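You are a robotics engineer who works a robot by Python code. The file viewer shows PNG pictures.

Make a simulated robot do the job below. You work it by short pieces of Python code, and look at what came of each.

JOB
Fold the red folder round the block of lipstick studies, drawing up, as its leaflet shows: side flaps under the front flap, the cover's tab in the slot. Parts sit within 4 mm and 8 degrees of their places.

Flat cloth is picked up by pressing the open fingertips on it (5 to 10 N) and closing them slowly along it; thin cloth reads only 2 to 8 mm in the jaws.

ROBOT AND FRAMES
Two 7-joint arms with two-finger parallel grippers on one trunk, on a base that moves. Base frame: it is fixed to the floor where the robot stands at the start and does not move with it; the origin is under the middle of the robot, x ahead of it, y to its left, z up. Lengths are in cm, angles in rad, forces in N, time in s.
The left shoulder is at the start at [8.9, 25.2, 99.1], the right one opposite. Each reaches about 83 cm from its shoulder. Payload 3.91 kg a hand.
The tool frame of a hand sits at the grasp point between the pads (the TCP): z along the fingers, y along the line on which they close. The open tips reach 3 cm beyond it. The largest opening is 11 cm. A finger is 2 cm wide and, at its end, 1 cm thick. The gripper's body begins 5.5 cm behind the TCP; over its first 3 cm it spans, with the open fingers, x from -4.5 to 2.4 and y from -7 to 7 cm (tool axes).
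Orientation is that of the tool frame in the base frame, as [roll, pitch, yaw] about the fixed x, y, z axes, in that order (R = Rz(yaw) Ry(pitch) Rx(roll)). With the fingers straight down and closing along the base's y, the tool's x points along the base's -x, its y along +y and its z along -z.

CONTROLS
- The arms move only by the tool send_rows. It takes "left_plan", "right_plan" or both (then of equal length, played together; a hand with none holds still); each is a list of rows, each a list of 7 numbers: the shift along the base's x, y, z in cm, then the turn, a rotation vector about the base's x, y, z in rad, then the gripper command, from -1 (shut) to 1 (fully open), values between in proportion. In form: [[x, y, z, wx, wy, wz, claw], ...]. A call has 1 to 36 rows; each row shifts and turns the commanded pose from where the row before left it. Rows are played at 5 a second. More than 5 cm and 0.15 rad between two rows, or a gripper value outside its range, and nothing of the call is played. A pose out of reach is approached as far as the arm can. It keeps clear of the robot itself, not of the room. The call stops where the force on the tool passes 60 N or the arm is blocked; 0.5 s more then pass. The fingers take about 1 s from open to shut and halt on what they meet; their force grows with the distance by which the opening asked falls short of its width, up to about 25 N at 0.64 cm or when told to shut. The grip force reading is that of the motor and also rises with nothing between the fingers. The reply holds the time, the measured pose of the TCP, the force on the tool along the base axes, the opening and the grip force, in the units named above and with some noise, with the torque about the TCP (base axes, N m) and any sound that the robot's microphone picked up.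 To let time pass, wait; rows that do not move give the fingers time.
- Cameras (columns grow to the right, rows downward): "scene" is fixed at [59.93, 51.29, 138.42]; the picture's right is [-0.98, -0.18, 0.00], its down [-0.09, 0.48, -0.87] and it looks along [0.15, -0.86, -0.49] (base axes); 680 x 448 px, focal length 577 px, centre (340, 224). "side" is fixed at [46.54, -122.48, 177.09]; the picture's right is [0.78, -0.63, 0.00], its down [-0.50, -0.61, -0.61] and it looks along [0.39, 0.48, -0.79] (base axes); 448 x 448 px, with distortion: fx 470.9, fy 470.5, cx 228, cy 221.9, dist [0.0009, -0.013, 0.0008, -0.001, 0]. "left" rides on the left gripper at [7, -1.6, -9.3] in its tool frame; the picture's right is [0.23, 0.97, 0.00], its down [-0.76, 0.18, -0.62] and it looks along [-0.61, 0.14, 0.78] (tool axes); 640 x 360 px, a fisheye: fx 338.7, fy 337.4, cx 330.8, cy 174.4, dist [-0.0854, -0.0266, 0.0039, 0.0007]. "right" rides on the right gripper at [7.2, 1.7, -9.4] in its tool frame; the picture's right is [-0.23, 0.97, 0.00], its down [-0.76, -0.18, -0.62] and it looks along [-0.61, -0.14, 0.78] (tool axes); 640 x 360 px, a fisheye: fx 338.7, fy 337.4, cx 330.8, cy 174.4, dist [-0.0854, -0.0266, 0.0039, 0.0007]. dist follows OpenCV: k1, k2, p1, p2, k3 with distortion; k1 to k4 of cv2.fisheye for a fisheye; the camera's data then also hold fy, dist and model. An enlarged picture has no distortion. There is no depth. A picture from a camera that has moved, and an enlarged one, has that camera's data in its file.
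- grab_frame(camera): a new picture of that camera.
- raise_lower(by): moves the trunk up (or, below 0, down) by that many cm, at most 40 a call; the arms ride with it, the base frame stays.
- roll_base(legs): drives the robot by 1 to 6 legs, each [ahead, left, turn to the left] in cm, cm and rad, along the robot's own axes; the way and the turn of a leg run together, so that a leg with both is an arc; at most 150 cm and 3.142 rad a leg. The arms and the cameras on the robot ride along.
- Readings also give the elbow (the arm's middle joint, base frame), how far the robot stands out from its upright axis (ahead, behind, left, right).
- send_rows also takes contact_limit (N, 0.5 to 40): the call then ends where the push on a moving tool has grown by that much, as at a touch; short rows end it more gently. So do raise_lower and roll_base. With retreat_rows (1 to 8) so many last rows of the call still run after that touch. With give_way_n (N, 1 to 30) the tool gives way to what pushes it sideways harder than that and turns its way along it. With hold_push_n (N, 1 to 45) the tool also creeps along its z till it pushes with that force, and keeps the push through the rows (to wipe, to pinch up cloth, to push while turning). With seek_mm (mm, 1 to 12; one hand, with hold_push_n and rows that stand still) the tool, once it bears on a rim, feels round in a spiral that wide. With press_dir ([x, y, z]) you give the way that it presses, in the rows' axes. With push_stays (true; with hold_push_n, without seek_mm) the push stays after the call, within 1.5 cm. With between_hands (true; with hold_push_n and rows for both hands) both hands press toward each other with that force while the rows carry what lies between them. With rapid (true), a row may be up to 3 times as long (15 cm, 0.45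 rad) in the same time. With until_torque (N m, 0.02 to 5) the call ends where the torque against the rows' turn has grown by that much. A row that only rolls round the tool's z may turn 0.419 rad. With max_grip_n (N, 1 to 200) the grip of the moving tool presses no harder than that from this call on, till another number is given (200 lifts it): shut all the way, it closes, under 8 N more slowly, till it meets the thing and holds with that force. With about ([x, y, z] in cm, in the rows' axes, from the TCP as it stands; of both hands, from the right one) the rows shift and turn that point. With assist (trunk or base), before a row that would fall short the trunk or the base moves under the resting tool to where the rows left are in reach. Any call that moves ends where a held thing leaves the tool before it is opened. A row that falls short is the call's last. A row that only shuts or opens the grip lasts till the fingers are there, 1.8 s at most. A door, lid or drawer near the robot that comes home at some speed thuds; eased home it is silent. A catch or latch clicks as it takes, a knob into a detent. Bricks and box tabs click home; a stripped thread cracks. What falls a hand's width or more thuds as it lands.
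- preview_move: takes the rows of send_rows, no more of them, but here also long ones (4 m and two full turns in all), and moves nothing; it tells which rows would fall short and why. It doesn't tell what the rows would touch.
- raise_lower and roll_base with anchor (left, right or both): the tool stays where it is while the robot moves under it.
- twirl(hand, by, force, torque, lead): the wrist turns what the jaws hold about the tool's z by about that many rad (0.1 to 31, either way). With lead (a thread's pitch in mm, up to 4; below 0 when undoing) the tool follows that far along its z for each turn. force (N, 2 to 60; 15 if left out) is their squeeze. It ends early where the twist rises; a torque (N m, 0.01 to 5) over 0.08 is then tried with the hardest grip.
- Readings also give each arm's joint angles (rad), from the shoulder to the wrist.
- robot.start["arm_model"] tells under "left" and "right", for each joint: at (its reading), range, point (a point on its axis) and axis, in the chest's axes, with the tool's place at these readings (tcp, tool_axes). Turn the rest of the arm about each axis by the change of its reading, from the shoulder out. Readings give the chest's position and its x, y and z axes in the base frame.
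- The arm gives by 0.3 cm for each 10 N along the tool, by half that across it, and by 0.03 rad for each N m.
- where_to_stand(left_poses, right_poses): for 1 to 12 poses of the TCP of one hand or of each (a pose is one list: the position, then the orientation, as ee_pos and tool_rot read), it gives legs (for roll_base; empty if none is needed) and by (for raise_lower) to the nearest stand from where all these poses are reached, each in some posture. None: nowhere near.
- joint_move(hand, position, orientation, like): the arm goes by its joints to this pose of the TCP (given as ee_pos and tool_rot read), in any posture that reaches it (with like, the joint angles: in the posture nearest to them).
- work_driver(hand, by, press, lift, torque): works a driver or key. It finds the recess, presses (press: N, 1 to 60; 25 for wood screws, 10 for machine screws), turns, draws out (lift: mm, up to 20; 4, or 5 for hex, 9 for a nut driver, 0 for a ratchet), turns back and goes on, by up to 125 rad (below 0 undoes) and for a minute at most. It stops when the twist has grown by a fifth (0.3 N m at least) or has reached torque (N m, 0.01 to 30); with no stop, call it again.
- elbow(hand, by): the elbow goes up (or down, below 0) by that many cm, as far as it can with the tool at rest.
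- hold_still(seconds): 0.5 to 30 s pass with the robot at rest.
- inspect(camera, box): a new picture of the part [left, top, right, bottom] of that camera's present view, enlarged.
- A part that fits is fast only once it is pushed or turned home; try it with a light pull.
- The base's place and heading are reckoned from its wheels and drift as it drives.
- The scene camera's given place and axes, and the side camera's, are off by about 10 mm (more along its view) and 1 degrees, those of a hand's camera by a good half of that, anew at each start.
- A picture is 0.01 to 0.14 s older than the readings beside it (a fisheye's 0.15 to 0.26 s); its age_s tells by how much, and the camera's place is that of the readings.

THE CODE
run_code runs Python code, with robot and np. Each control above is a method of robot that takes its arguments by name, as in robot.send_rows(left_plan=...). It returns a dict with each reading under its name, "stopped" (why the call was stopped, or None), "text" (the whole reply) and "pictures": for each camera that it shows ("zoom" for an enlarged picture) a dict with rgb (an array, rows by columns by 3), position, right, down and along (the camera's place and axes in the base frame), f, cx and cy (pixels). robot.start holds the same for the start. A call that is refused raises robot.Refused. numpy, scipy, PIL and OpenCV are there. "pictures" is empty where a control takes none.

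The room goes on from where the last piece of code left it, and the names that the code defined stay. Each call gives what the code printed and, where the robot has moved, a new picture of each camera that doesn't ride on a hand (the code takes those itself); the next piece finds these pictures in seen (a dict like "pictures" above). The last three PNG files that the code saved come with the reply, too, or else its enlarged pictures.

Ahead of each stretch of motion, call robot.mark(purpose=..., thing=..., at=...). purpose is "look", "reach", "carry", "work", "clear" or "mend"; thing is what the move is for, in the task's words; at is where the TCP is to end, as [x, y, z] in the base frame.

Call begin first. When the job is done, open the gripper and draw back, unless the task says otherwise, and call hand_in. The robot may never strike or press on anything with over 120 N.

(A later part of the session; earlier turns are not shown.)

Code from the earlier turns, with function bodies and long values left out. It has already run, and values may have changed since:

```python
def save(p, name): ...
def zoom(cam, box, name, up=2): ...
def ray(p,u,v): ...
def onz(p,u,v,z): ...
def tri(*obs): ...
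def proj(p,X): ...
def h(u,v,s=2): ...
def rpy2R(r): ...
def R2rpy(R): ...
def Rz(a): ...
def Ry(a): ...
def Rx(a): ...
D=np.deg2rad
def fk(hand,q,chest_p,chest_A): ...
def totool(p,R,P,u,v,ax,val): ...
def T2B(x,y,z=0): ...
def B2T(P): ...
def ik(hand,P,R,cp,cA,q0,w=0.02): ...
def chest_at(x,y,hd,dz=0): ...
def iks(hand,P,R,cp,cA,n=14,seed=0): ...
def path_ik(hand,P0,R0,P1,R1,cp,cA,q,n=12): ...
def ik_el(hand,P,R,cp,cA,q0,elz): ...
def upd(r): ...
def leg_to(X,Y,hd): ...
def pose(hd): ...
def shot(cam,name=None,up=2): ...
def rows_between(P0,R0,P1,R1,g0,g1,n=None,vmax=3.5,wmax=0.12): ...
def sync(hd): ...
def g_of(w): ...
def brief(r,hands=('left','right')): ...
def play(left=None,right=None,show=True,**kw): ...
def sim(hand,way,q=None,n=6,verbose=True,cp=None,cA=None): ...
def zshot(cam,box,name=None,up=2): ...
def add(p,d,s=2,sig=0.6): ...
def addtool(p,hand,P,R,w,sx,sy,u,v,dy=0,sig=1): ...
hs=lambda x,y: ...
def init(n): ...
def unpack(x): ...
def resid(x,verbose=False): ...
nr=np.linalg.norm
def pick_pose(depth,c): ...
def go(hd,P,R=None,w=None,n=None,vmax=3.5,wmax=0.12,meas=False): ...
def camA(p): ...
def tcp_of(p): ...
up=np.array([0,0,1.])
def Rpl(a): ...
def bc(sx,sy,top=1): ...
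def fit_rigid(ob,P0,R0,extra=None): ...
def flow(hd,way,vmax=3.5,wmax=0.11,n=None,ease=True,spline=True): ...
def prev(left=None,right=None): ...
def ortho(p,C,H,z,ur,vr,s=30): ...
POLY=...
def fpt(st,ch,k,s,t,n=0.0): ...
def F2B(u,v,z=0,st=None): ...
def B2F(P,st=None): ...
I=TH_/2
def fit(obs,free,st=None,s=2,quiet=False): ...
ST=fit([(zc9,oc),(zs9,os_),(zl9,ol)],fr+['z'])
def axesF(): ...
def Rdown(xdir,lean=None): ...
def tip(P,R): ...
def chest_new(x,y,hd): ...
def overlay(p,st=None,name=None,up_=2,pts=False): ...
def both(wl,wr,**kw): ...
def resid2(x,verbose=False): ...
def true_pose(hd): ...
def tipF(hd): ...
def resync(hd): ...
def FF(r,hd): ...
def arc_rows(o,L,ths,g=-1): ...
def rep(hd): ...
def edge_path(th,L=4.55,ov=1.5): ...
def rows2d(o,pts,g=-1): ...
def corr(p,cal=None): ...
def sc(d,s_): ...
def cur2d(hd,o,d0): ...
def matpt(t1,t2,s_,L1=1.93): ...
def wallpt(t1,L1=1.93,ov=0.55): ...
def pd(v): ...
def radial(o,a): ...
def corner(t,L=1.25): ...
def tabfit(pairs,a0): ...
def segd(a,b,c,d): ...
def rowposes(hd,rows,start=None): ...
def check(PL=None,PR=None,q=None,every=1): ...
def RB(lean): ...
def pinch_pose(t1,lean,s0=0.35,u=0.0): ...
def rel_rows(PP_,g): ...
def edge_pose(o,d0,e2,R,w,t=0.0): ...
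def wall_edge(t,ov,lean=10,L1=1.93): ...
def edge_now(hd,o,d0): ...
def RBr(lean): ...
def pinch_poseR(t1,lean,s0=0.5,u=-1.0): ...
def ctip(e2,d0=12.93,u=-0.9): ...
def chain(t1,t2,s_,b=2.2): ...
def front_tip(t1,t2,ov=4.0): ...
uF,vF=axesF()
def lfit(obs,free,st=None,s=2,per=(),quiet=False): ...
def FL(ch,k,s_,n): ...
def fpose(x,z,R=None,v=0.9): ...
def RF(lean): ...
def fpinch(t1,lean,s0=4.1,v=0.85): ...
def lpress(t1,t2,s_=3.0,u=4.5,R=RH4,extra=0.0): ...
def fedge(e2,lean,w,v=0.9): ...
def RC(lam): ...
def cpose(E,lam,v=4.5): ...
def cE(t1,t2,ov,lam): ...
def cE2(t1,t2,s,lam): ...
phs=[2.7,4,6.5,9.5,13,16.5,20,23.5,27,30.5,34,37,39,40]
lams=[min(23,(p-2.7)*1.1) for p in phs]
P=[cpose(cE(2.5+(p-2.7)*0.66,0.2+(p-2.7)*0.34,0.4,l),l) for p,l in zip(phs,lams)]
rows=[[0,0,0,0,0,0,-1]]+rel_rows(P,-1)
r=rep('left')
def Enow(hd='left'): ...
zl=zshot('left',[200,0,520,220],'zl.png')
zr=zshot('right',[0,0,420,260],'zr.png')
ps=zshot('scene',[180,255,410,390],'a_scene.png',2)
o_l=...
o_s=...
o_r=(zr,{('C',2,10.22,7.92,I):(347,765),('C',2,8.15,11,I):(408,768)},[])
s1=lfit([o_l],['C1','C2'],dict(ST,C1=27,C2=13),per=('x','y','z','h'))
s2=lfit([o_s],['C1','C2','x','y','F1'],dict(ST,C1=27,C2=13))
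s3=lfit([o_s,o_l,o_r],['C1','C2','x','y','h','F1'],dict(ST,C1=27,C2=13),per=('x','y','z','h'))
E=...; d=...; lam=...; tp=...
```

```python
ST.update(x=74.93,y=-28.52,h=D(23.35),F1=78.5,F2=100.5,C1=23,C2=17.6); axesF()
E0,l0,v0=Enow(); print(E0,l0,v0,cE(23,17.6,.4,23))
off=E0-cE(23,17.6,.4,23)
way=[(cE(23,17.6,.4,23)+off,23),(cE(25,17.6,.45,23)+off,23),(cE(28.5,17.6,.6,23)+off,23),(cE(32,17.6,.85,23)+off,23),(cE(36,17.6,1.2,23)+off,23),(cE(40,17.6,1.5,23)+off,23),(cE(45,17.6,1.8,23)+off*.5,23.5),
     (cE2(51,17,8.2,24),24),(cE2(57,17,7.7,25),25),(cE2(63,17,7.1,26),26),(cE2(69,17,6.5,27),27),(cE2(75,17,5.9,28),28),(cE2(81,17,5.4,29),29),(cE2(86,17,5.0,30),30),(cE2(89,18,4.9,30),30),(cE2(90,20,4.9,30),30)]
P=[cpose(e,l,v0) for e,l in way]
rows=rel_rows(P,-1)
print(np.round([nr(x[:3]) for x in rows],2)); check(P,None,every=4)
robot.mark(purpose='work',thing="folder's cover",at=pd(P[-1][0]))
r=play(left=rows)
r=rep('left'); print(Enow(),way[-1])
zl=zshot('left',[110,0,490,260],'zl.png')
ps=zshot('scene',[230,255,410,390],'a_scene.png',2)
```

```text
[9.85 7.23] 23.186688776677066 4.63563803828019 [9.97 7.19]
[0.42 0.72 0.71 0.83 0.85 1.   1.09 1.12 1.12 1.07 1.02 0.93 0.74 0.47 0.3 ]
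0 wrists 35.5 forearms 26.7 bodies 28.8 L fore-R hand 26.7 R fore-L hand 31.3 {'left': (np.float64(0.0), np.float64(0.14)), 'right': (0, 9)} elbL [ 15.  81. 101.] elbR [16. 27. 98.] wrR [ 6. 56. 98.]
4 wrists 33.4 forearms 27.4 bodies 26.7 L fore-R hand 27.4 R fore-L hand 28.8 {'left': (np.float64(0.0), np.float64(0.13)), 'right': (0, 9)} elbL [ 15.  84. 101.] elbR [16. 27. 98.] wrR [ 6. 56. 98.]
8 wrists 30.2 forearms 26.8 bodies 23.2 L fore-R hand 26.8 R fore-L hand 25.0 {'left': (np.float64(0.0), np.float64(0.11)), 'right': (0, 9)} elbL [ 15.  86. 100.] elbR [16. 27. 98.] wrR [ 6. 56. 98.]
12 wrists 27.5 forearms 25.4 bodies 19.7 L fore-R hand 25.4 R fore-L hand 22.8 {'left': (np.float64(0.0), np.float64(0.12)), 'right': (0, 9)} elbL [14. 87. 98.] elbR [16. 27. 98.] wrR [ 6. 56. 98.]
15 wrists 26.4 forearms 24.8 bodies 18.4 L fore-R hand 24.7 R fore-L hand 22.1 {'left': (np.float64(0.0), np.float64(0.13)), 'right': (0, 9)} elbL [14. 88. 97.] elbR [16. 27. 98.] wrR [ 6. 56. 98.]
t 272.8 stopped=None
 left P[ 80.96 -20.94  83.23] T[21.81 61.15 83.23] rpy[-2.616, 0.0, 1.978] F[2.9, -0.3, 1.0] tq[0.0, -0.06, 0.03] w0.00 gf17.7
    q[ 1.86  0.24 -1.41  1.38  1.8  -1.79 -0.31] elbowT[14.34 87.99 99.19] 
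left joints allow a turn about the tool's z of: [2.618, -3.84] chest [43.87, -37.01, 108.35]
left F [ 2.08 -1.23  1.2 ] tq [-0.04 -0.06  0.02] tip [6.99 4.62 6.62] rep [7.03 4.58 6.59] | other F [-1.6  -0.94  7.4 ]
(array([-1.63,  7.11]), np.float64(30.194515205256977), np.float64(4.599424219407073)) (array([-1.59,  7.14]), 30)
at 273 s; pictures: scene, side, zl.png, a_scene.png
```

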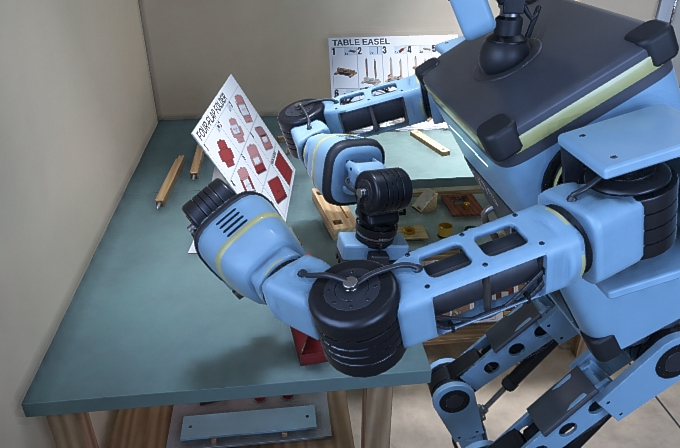

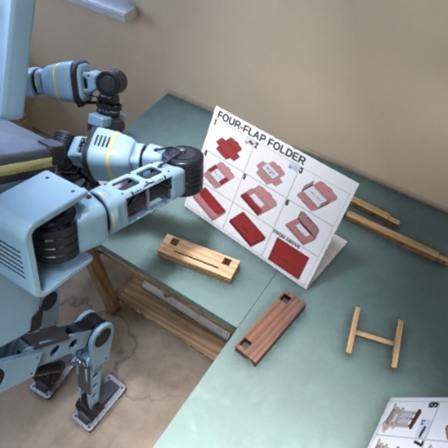

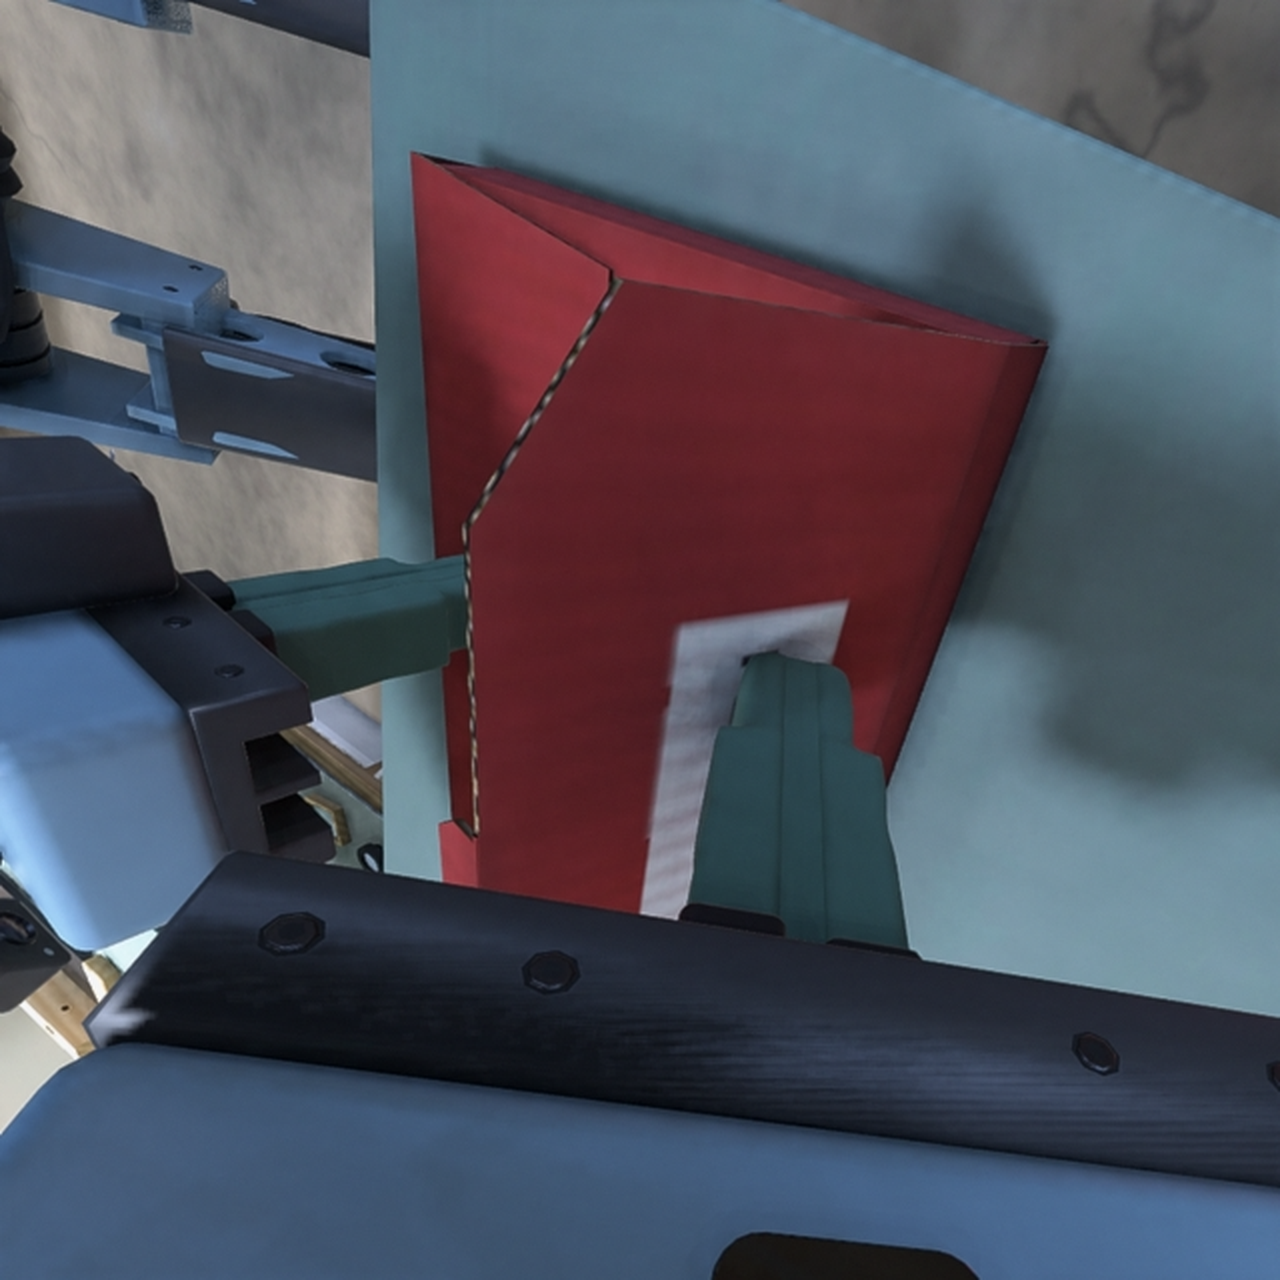

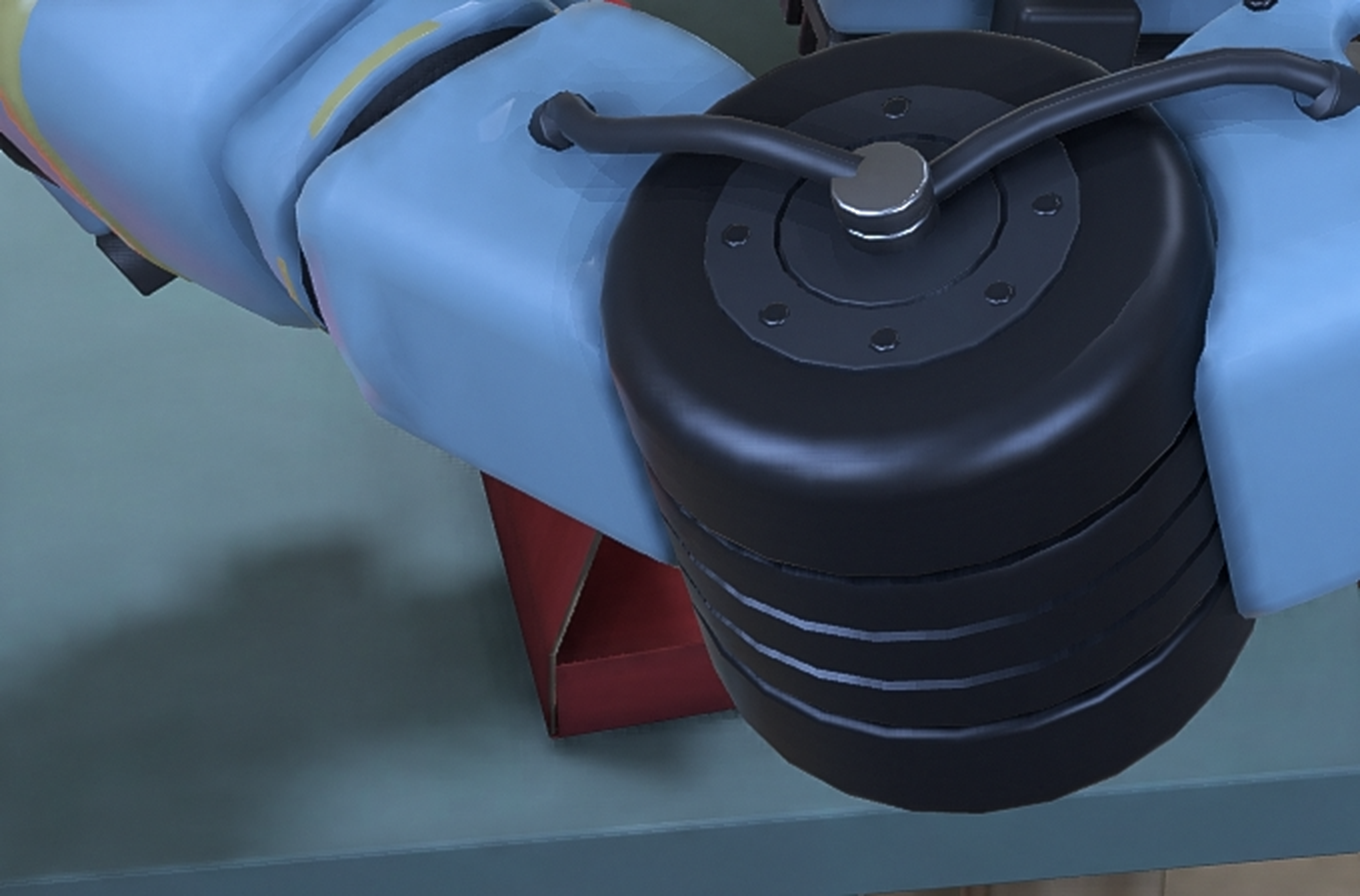

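```python
o_s=(ps,{('C',1,0,11,0):(554,737),('C',2,0,11,0):(553,655)},[(('C',2,0,11,0),('C',2,8,11,0),[(598,540)])])
o_l=(zl,{('C',2,8.15,11,-I):(622,281),('C',2,10.22,7.92,-I):(470,527),('C',1,0,11,-I):(1047,346),('F',2,0,11,-I):(412,152),('F',2,6.33,POLY['F'][1][1][1],-I):(610,270)},[])
s2=lfit([o_s,o_l],['C1','C2','x','y','F1'],dict(ST,C1=90,C2=20),per=('x','y','z','h'))
print(B2F([s2['x'],s2['y'],s2['z']]))
E0,l0,v0=Enow()
way=[(cE2(90,20,4.9,30),30)]
for ph,s_,l in[(113,4.95,30),(119,5.1,30),(126,5.3,30),(133,5.55,31),(140,5.8,32),(147,6.2,33),(153,6.6,34),(159,7.0,35),(164,7.35,35),(168,7.6,35),(170.5,7.75,35),(171.5,7.8,35)]:
    way.append((cE2(90.5,ph-90.5,s_,l),l))
P=[cpose(e,l,v0) for e,l in way]; rows=rel_rows(P,-1)
print(np.round([nr(x[:3]) for x in rows],2)); check(P,None,every=4)
print(prev(left=rows))
```

```text
rms 0.90 max 2.4 {'C1': '91.04±1.51', 'C2': '19.04±2.07', 'x': '74.85±0.10', 'y': '-28.52±0.12', 'F1': '78.86±0.65'}
[-0.08  0.03  0.  ]
[0.29 0.55 0.67 0.69 0.73 0.83 0.58 0.64 0.61 0.5  0.32 0.12]
0 wrists 26.3 forearms 24.9 bodies 18.3 L fore-R hand 24.8 R fore-L hand 22.1 {'left': (np.float64(0.0), np.float64(0.22)), 'right': (0, 9)} elbL [14. 88. 99.] elbR [16. 27. 98.] wrR [ 6. 56. 98.]
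4 wrists 24.5 forearms 23.6 bodies 16.2 L fore-R hand 23.5 R fore-L hand 20.7 {'left': (np.float64(0.0), np.float64(0.24)), 'right': (0, 9)} elbL [14. 89. 98.] elbR [16. 27. 98.] wrR [ 6. 56. 98.]
8 wrists 23.1 forearms 22.6 bodies 14.0 L fore-R hand 22.2 R fore-L hand 19.7 {'left': (np.float64(0.0), np.float64(0.25)), 'right': (0, 9)} elbL [14. 89. 97.] elbR [16. 27. 98.] wrR [ 6. 56. 98.]
12 wrists 22.0 forearms 21.7 bodies 12.8 L fore-R hand 21.1 R fore-L hand 19.2 {'left': (np.float64(0.0), np.float64(0.27)), 'right': (0, 9)} elbL [13. 89. 96.] elbR [16. 27. 98.] wrR [ 6. 56. 98.]
every row is in reach
at 273 s; pictures: scene, side
```

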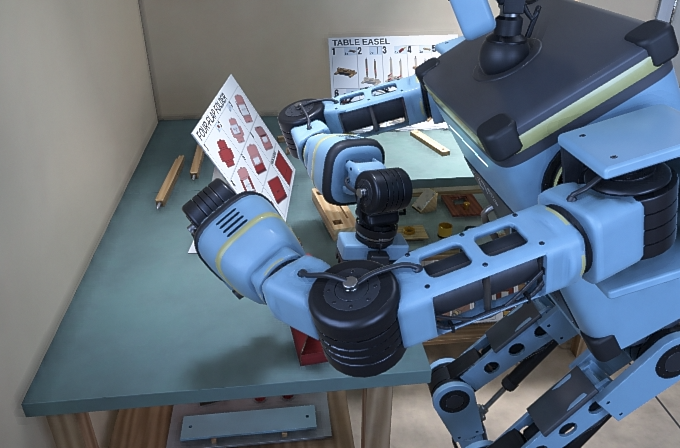

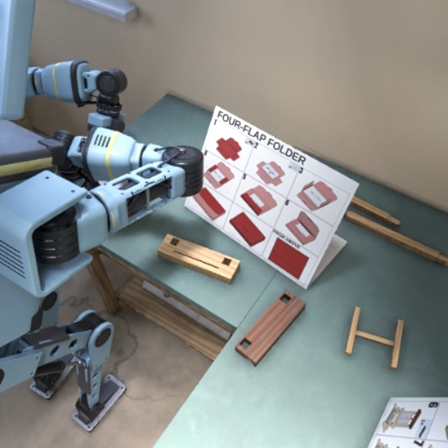

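```python
ST.update(x=74.89,y=-28.52,C1=91,C2=19,F1=78.7,F2=100.3)
robot.mark(purpose='work',thing="folder's cover",at=pd(P[-1][0]))
r=play(left=rows)
r=rep('left'); print(Enow(),way[-1])
zl=zshot('left',[110,0,490,260],'zl.png')
zr=zshot('right',[200,20,360,200],'zr.png')
ps=zshot('scene',[270,300,410,390],'a_scene.png',2)
```

```text
t 276.0 stopped=None
 left P[ 75.53 -23.2   80.53] T[15.96 60.58 80.53] rpy[-2.528, -0.002, 1.977] F[2.5, 0.7, 2.0] tq[0.0, -0.04, -0.05] w0.00 gf17.3
    q[ 1.78  0.29 -1.44  1.55  1.84 -1.74 -0.2 ] elbowT[13.3  89.51 96.6 ] 
left joints allow a turn about the tool's z of: [2.793, -3.665] chest [43.96, -37.07, 108.13]
left F [ 0.66 -0.5   0.7 ] tq [-0.03 -0.03  0.  ] tip [1.02 4.64 4.11] rep [0.97 4.64 4.04] | other F [-1.87 -0.28  7.8 ]
(array([-7.6 ,  4.65]), np.float64(35.21829981440893), np.float64(4.633465487108711)) (array([-7.59,  4.63]), 35)
at 277 s; pictures: scene, side, zl.png, zr.png, a_scene.png
```

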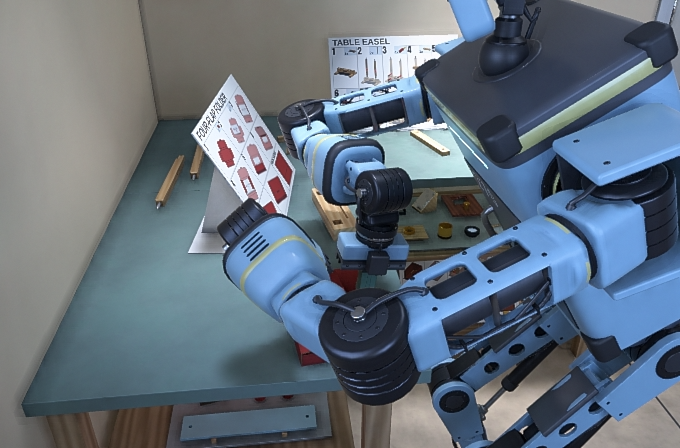

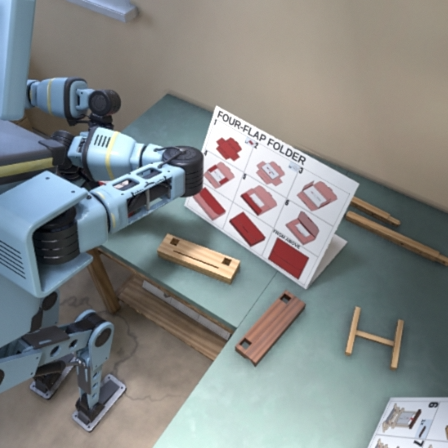

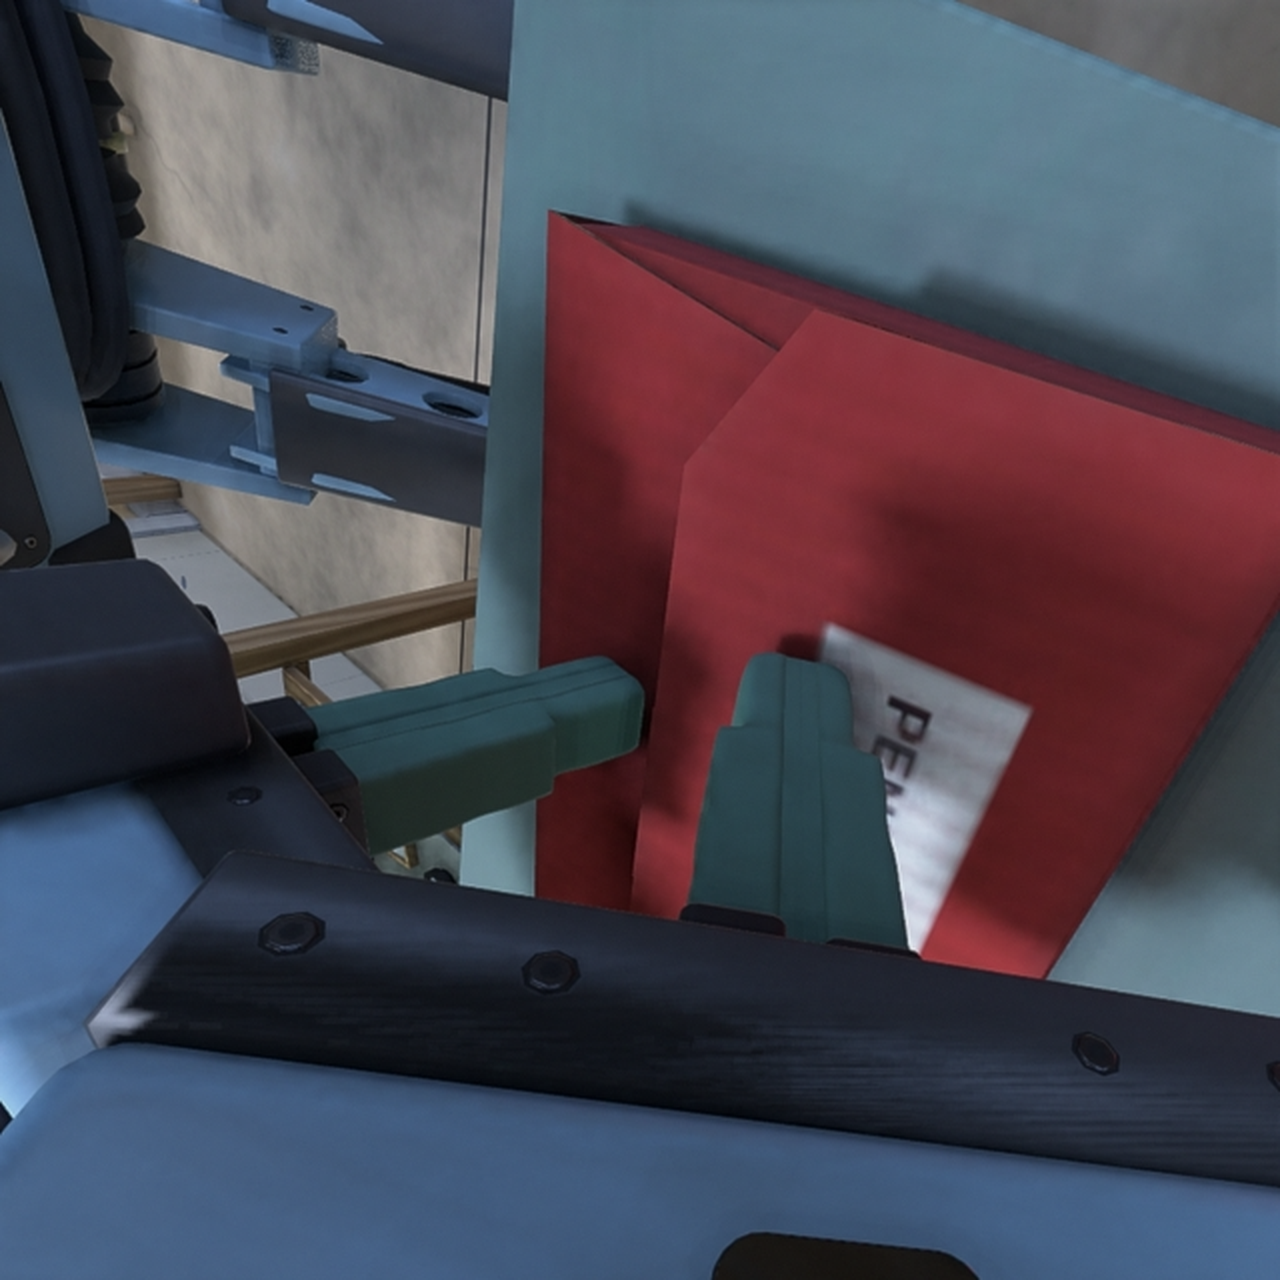

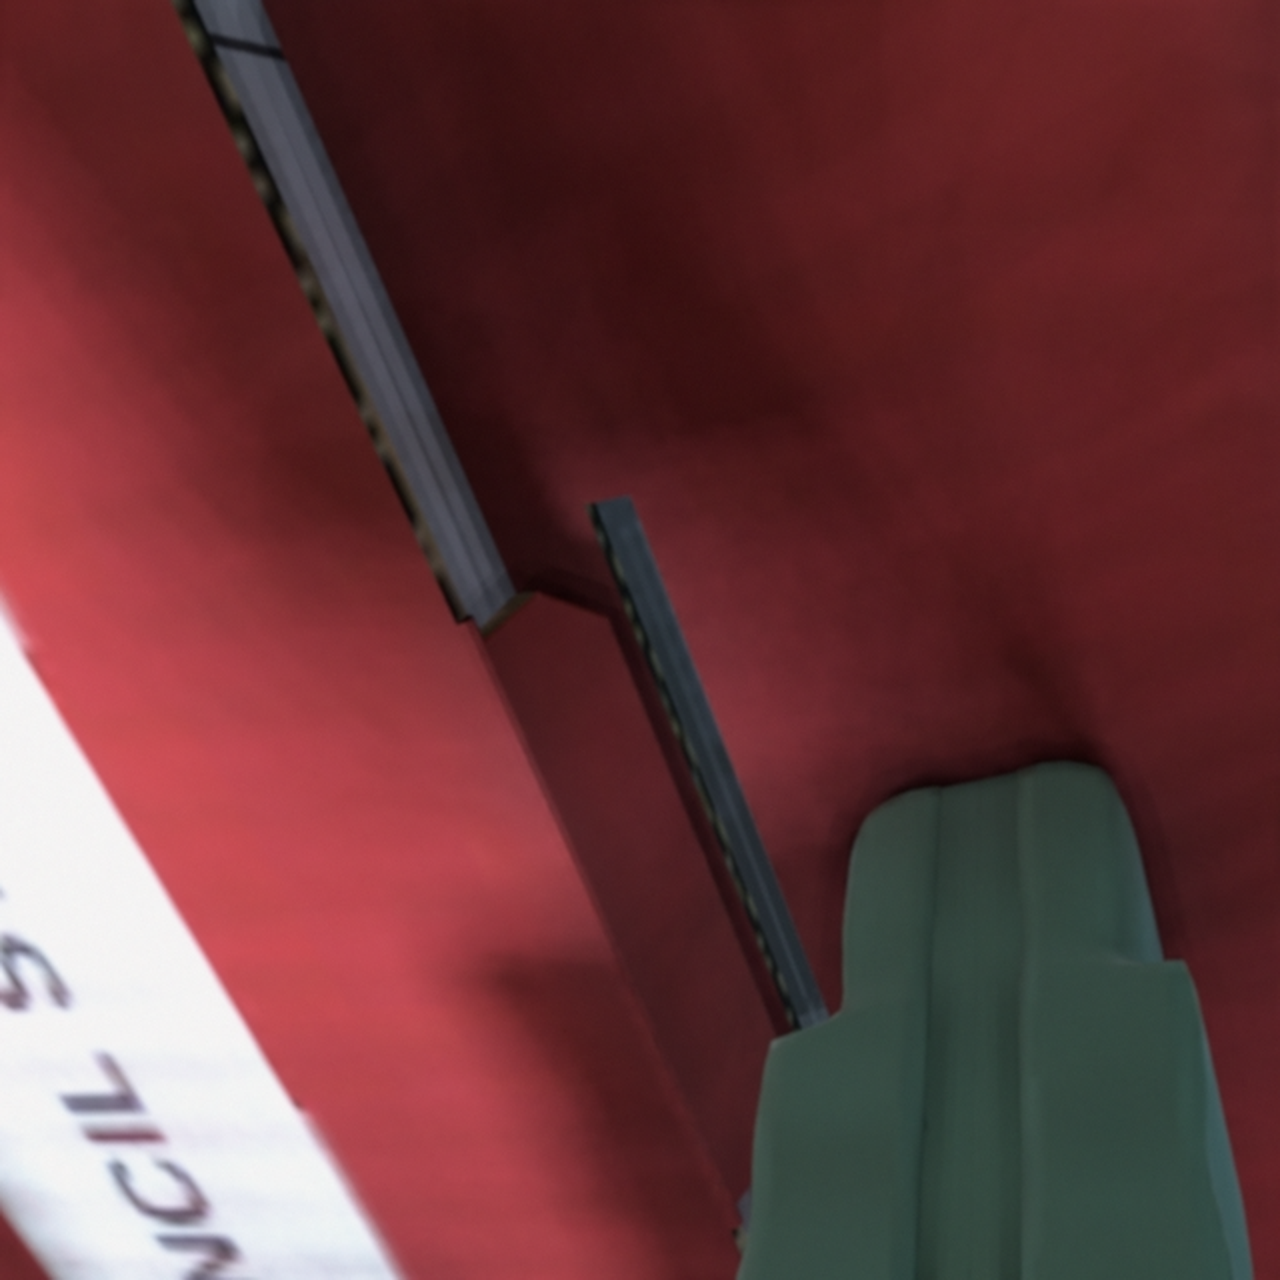

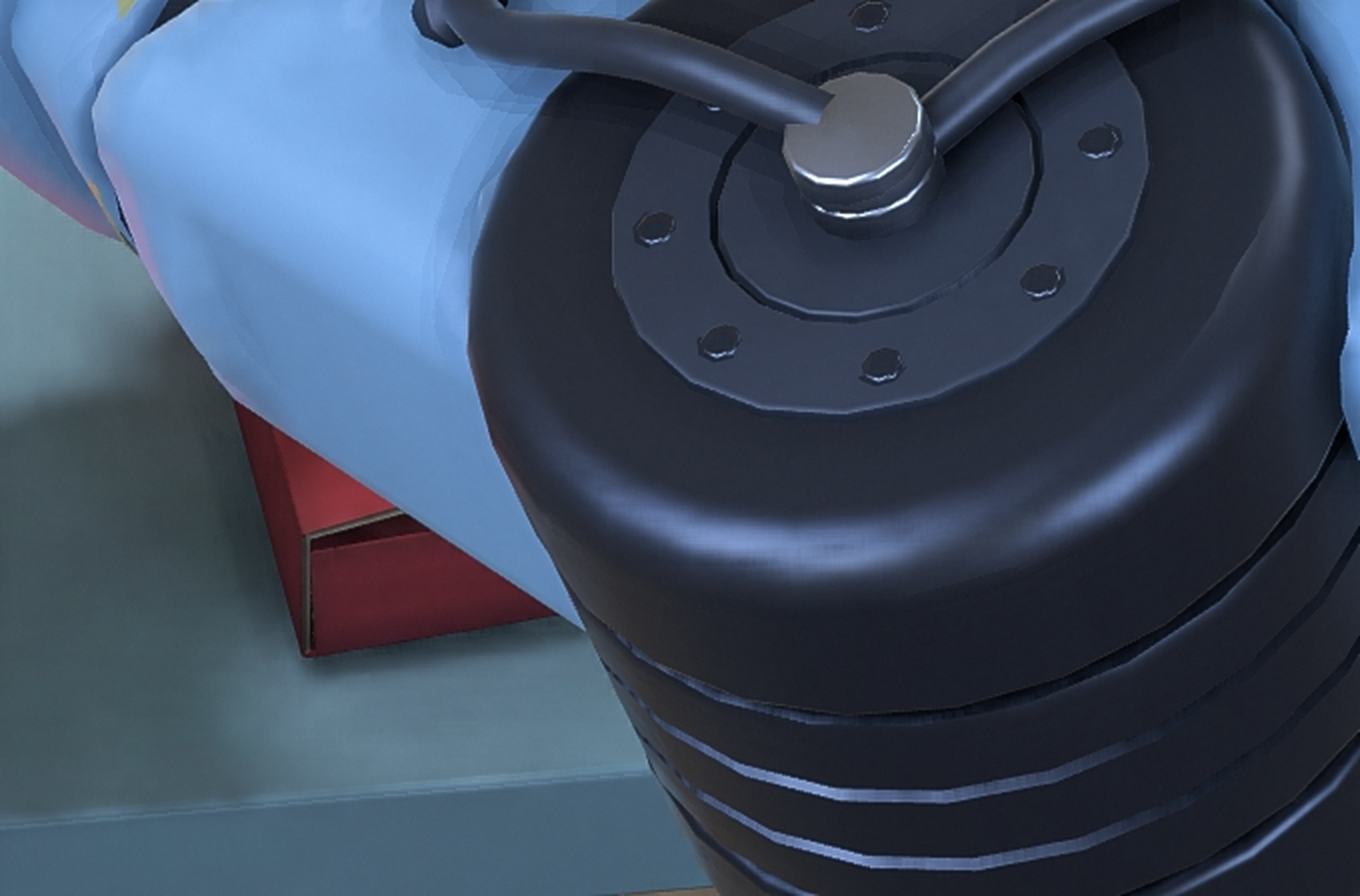

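```python
print(POLY['F'])
o_r=(zr,{('F',2,5.55,-2.62,-I):(590,503),('F',2,5.19,-2.62,-I):(632,495),('C',3,0.72,-2.48,-I):(535,598),('C',3,1.25,-1.92,-I):(611,615),('C',2,10.22,-2.48,-I):(458,622)},
   [(*FL('F',2,5.19,-I),[(828,1015),(730,755)]),(*FL('F',2,5.55,-I),[(793,1025)]),(*FL('C',3,1.25,-I),[(780,1030)]),(*FL('C',2,10.22,-I),[(172,5),(400,500)]),(*FL('F',2,6.33,-I),[(265,0),(512,590)])])
o_l=(zl,{('C',2,8.15,11,-I):(815,310),('C',2,10.22,7.92,-I):(686,464),('F',2,0,11,-I):(549,210)},[(*FL('C',2,10.22,-I),[(633,905)]),(*FL('F',2,0,-I),[(535,890)]),(*FL('C',2,0,-I),[(1270,610),(1050,970)])])
o_s=(ps,{('C',1,0,11,0):(307,655),('C',2,0,11,0):(306,537)},[(('C',2,0,11,0),('C',2,8,11,0),[(398,512)])])
s3=lfit([o_r,o_l,o_s],['C1','C2','C3','F1','F2','x','y','h'],dict(ST,C1=90,C2=81),per=('x','y','z','h'))
def rel(s_):
    f=lambda *a:(Rz(s_['h']).T@(fpt(s_,*a)-[s_['x'],s_['y'],s_['z']]))
    print('tab tip',f('C',3,1.25,0,-I).round(2),f('C',3,1.25,0,I).round(2),'root',f('C',3,0,0,0).round(2),'slot',f('F',2,5.19,0,-I).round(2),f('F',2,5.55,0,-I).round(2))
rel(s3); print(B2F([s3['x'],s3['y'],s3['z']]),'finger',cE2(s3['C1'],s3['C2'],7.8,35))
overlay(zr,s3,'zr2.png')
for d in (2,4): rel(dict(s3,C2=s3['C2']+d))
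```

```text
[[(0, 11), (2.2, 11), (2.2, -11), (0, -11)], [(0, 11), (6.33, 9.97), (6.33, -9.97), (0, -11)]]
rms 2.05 max 10.3 {'C1': '91.65±1.04', 'C2': '80.49±1.09', 'C3': '80.52±1.36', 'F1': '73.14±1.50', 'F2': '104.87±1.70', 'x': '74.97±0.09', 'y': '-28.42±0.09', 'h': '24.25±0.28'}
tab tip [-2.89  0.    2.73] [-2.71 -0.    2.68] root [-2.43 -0.    3.9 ] slot [-3.22  0.    2.38] [-2.86 -0.    2.39]
[0.12 0.06 0.  ] finger [-7.66  4.56]
tab tip [-2.89 -0.    2.36] [-2.71 -0.    2.31] root [-2.47  0.    3.54] slot [-3.22  0.    2.38] [-2.86 -0.    2.39]
tab tip [-2.88 -0.    1.99] [-2.69 -0.    1.95] root [-2.5   0.    3.19] slot [-3.22  0.    2.38] [-2.86 -0.    2.39]
at 277 s; pictures: zr2.png
```

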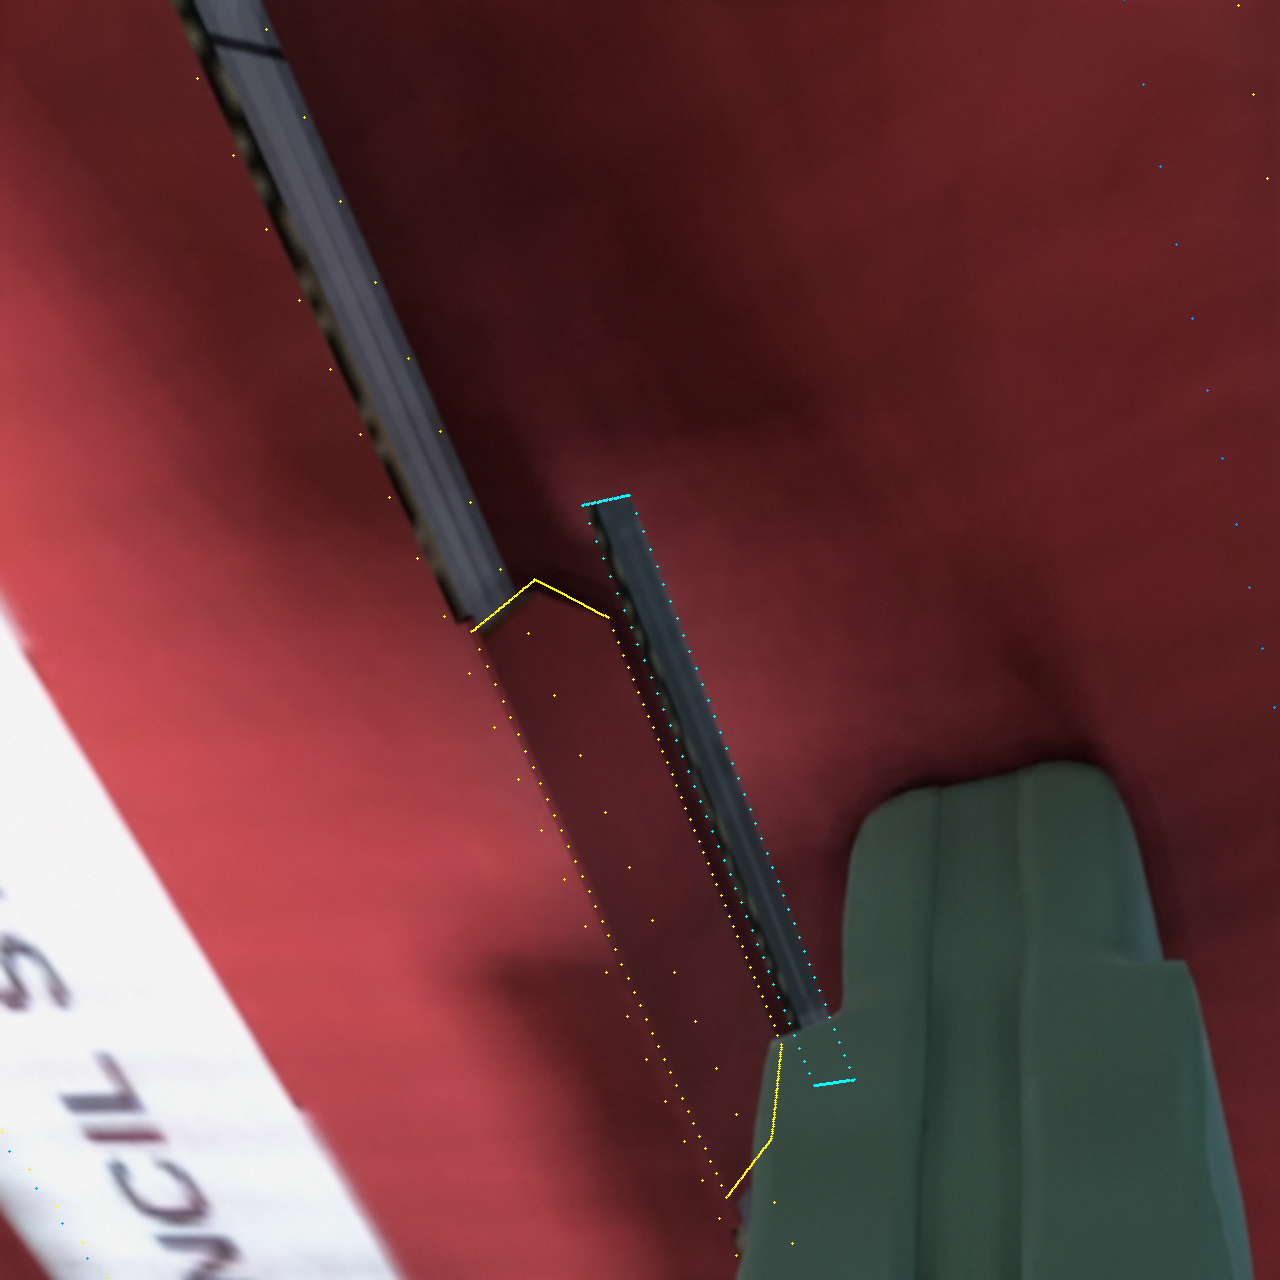

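```python
t0=tipF('right')
robot.mark(purpose='work',thing="front flap's slot",at=pd(pose('right')[0]+uF*0.25))
r=play(right=[list(uF*0.09)+[0,0,0,-1]]*3,hold_push_n=8,press_dir=[0,0,-1],push_stays=True)
r=rep('right'); print(tipF('right')-t0)
zr=zshot('right',[200,20,360,200],'zr.png')
zl=zshot('left',[110,0,490,260],'zl.png')
```

```text
t 277.6 stopped=None
 right P[ 69.84 -29.81  79.53] T[ 8.58 55.93 79.53] rpy[-3.0, 0.004, -1.165] F[-2.7, -1.9, 7.1] tq[-0.07, 0.13, -0.02] w0.01 gf17.9
    q[ 1.86  0.27 -1.67  2.22  1.14 -1.64  0.31] elbowT[15.83 26.56 98.33] 
right joints allow a turn about the tool's z of: [2.793, -3.491] chest [43.95, -37.08, 108.13]
right F [-3.07  1.22  6.7 ] tq [-0.05  0.12 -0.03] tip [-4.66  0.97  2.38] rep [-4.69  0.83  2.52] | other F [ 1.8  -0.88  1.6 ]
[0.25 0.06 0.05]
at 278 s; pictures: scene, side, zr.png, zl.png
```

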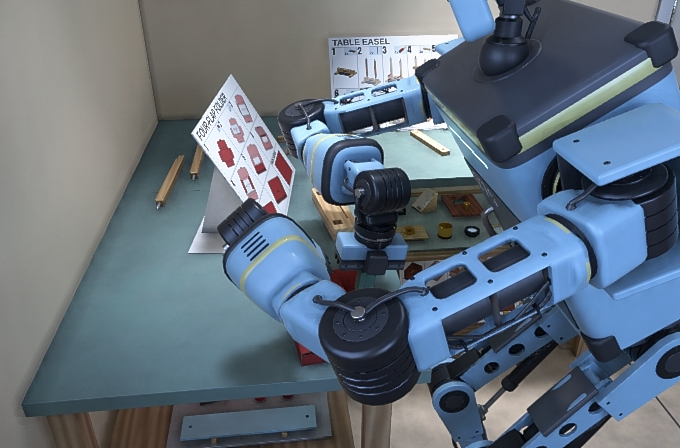

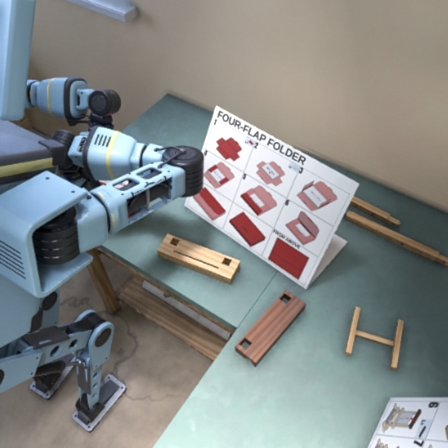

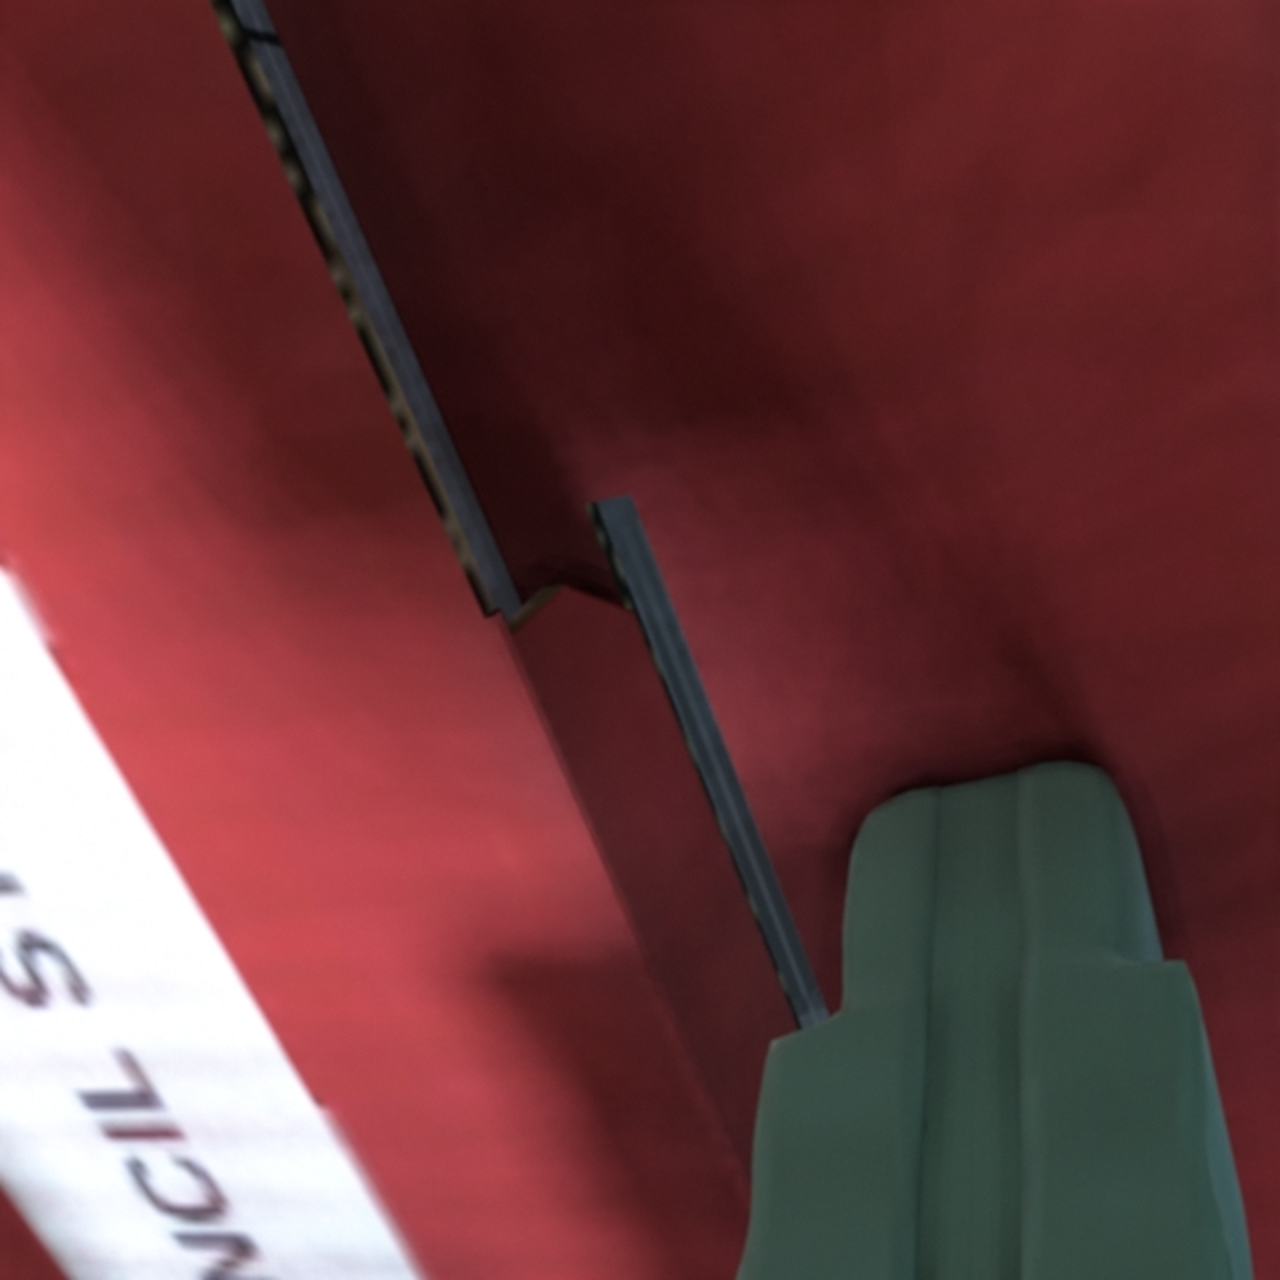

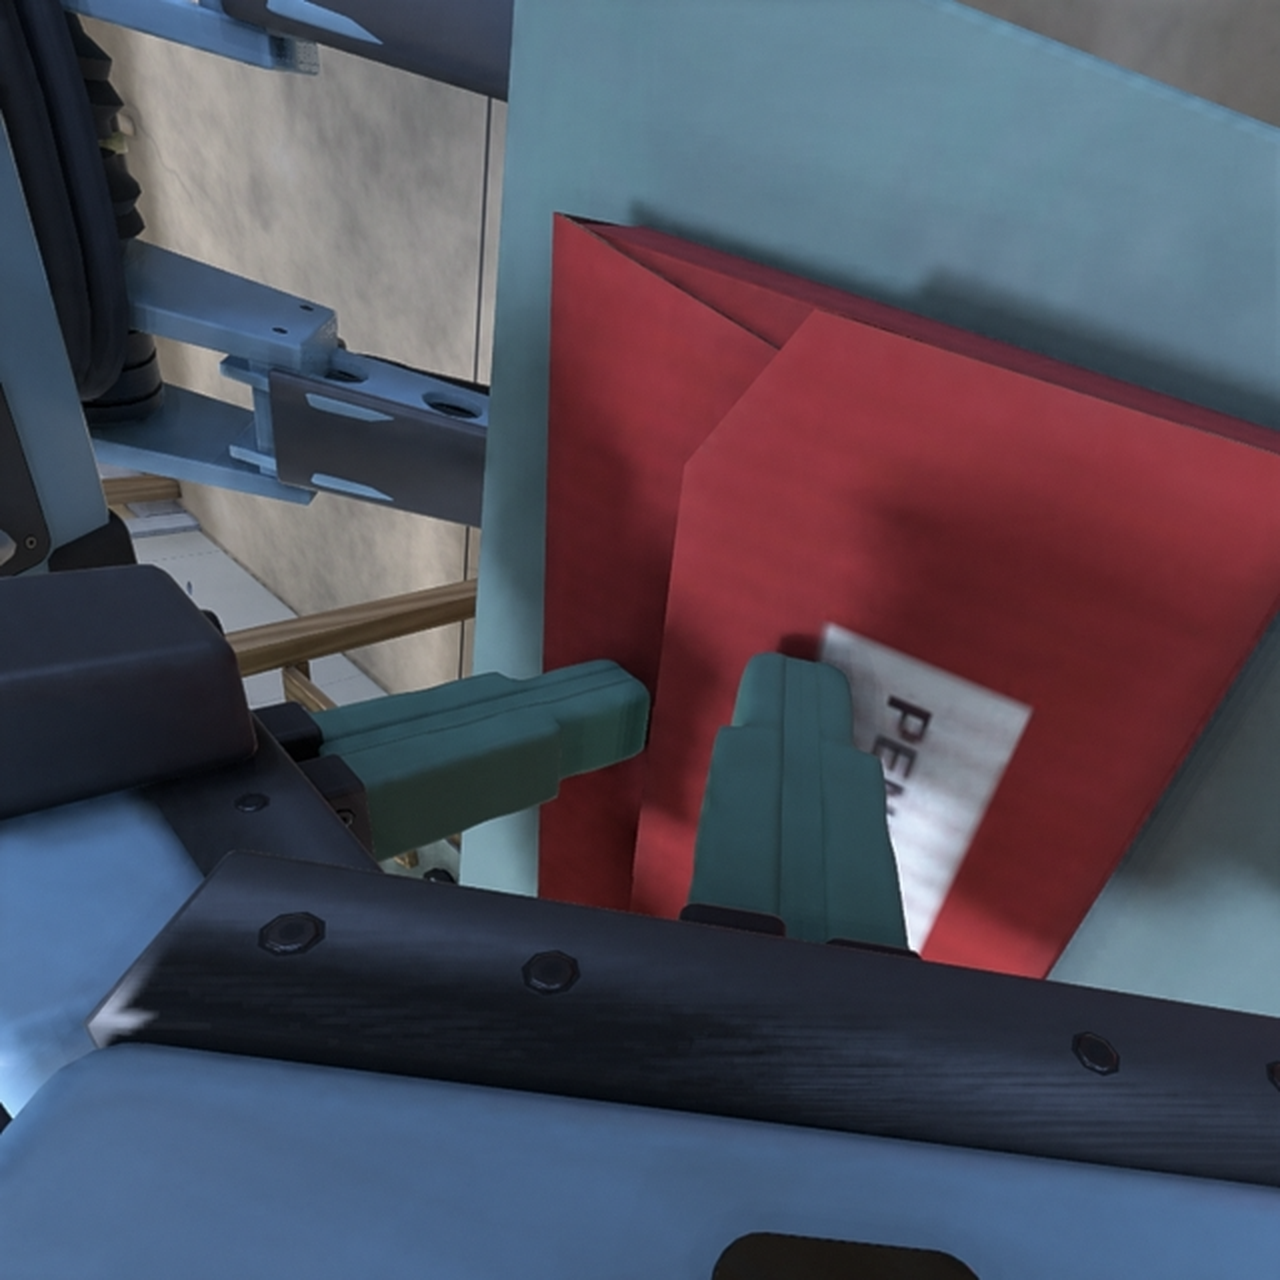

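```python
robot.mark(purpose='work',thing="cover's tab into the slot",at=pd(pose('left')[0]-up*0.9))
r=play(left=[list(-up*0.12-uF*0.02)+[0,0,0,-1]]*3)
print([l for l in r['text'].split('\n') if 'sound' in l or 'heard' in l or 'click' in l])
r=rep('left'); print(Enow())
zr=zshot('right',[200,20,360,200],'zr.png')
```

```text
t 279.1 stopped=None
 left P[ 75.48 -23.17  80.26] T[15.92 60.63 80.26] rpy[-2.528, -0.002, 1.977] F[0.6, -0.3, 1.7] tq[0.01, 0.01, 0.01] w0.00 gf17.3
    q[ 1.77  0.29 -1.44  1.55  1.83 -1.73 -0.2 ] elbowT[12.81 89.52 96.01] 
left joints allow a turn about the tool's z of: [2.793, -3.665] chest [43.94, -37.08, 108.13]
[]
left F [0.39 0.16 1.2 ] tq [ 0.01 -0.01 -0.01] tip [0.9  4.64 3.74] rep [0.93 4.69 3.76] | other F [-1.77  0.44  8.2 ]
(array([-7.67,  4.33]), np.float64(35.18750425759782), np.float64(4.660680372643219))
at 280 s; pictures: scene, side, zr.png
```

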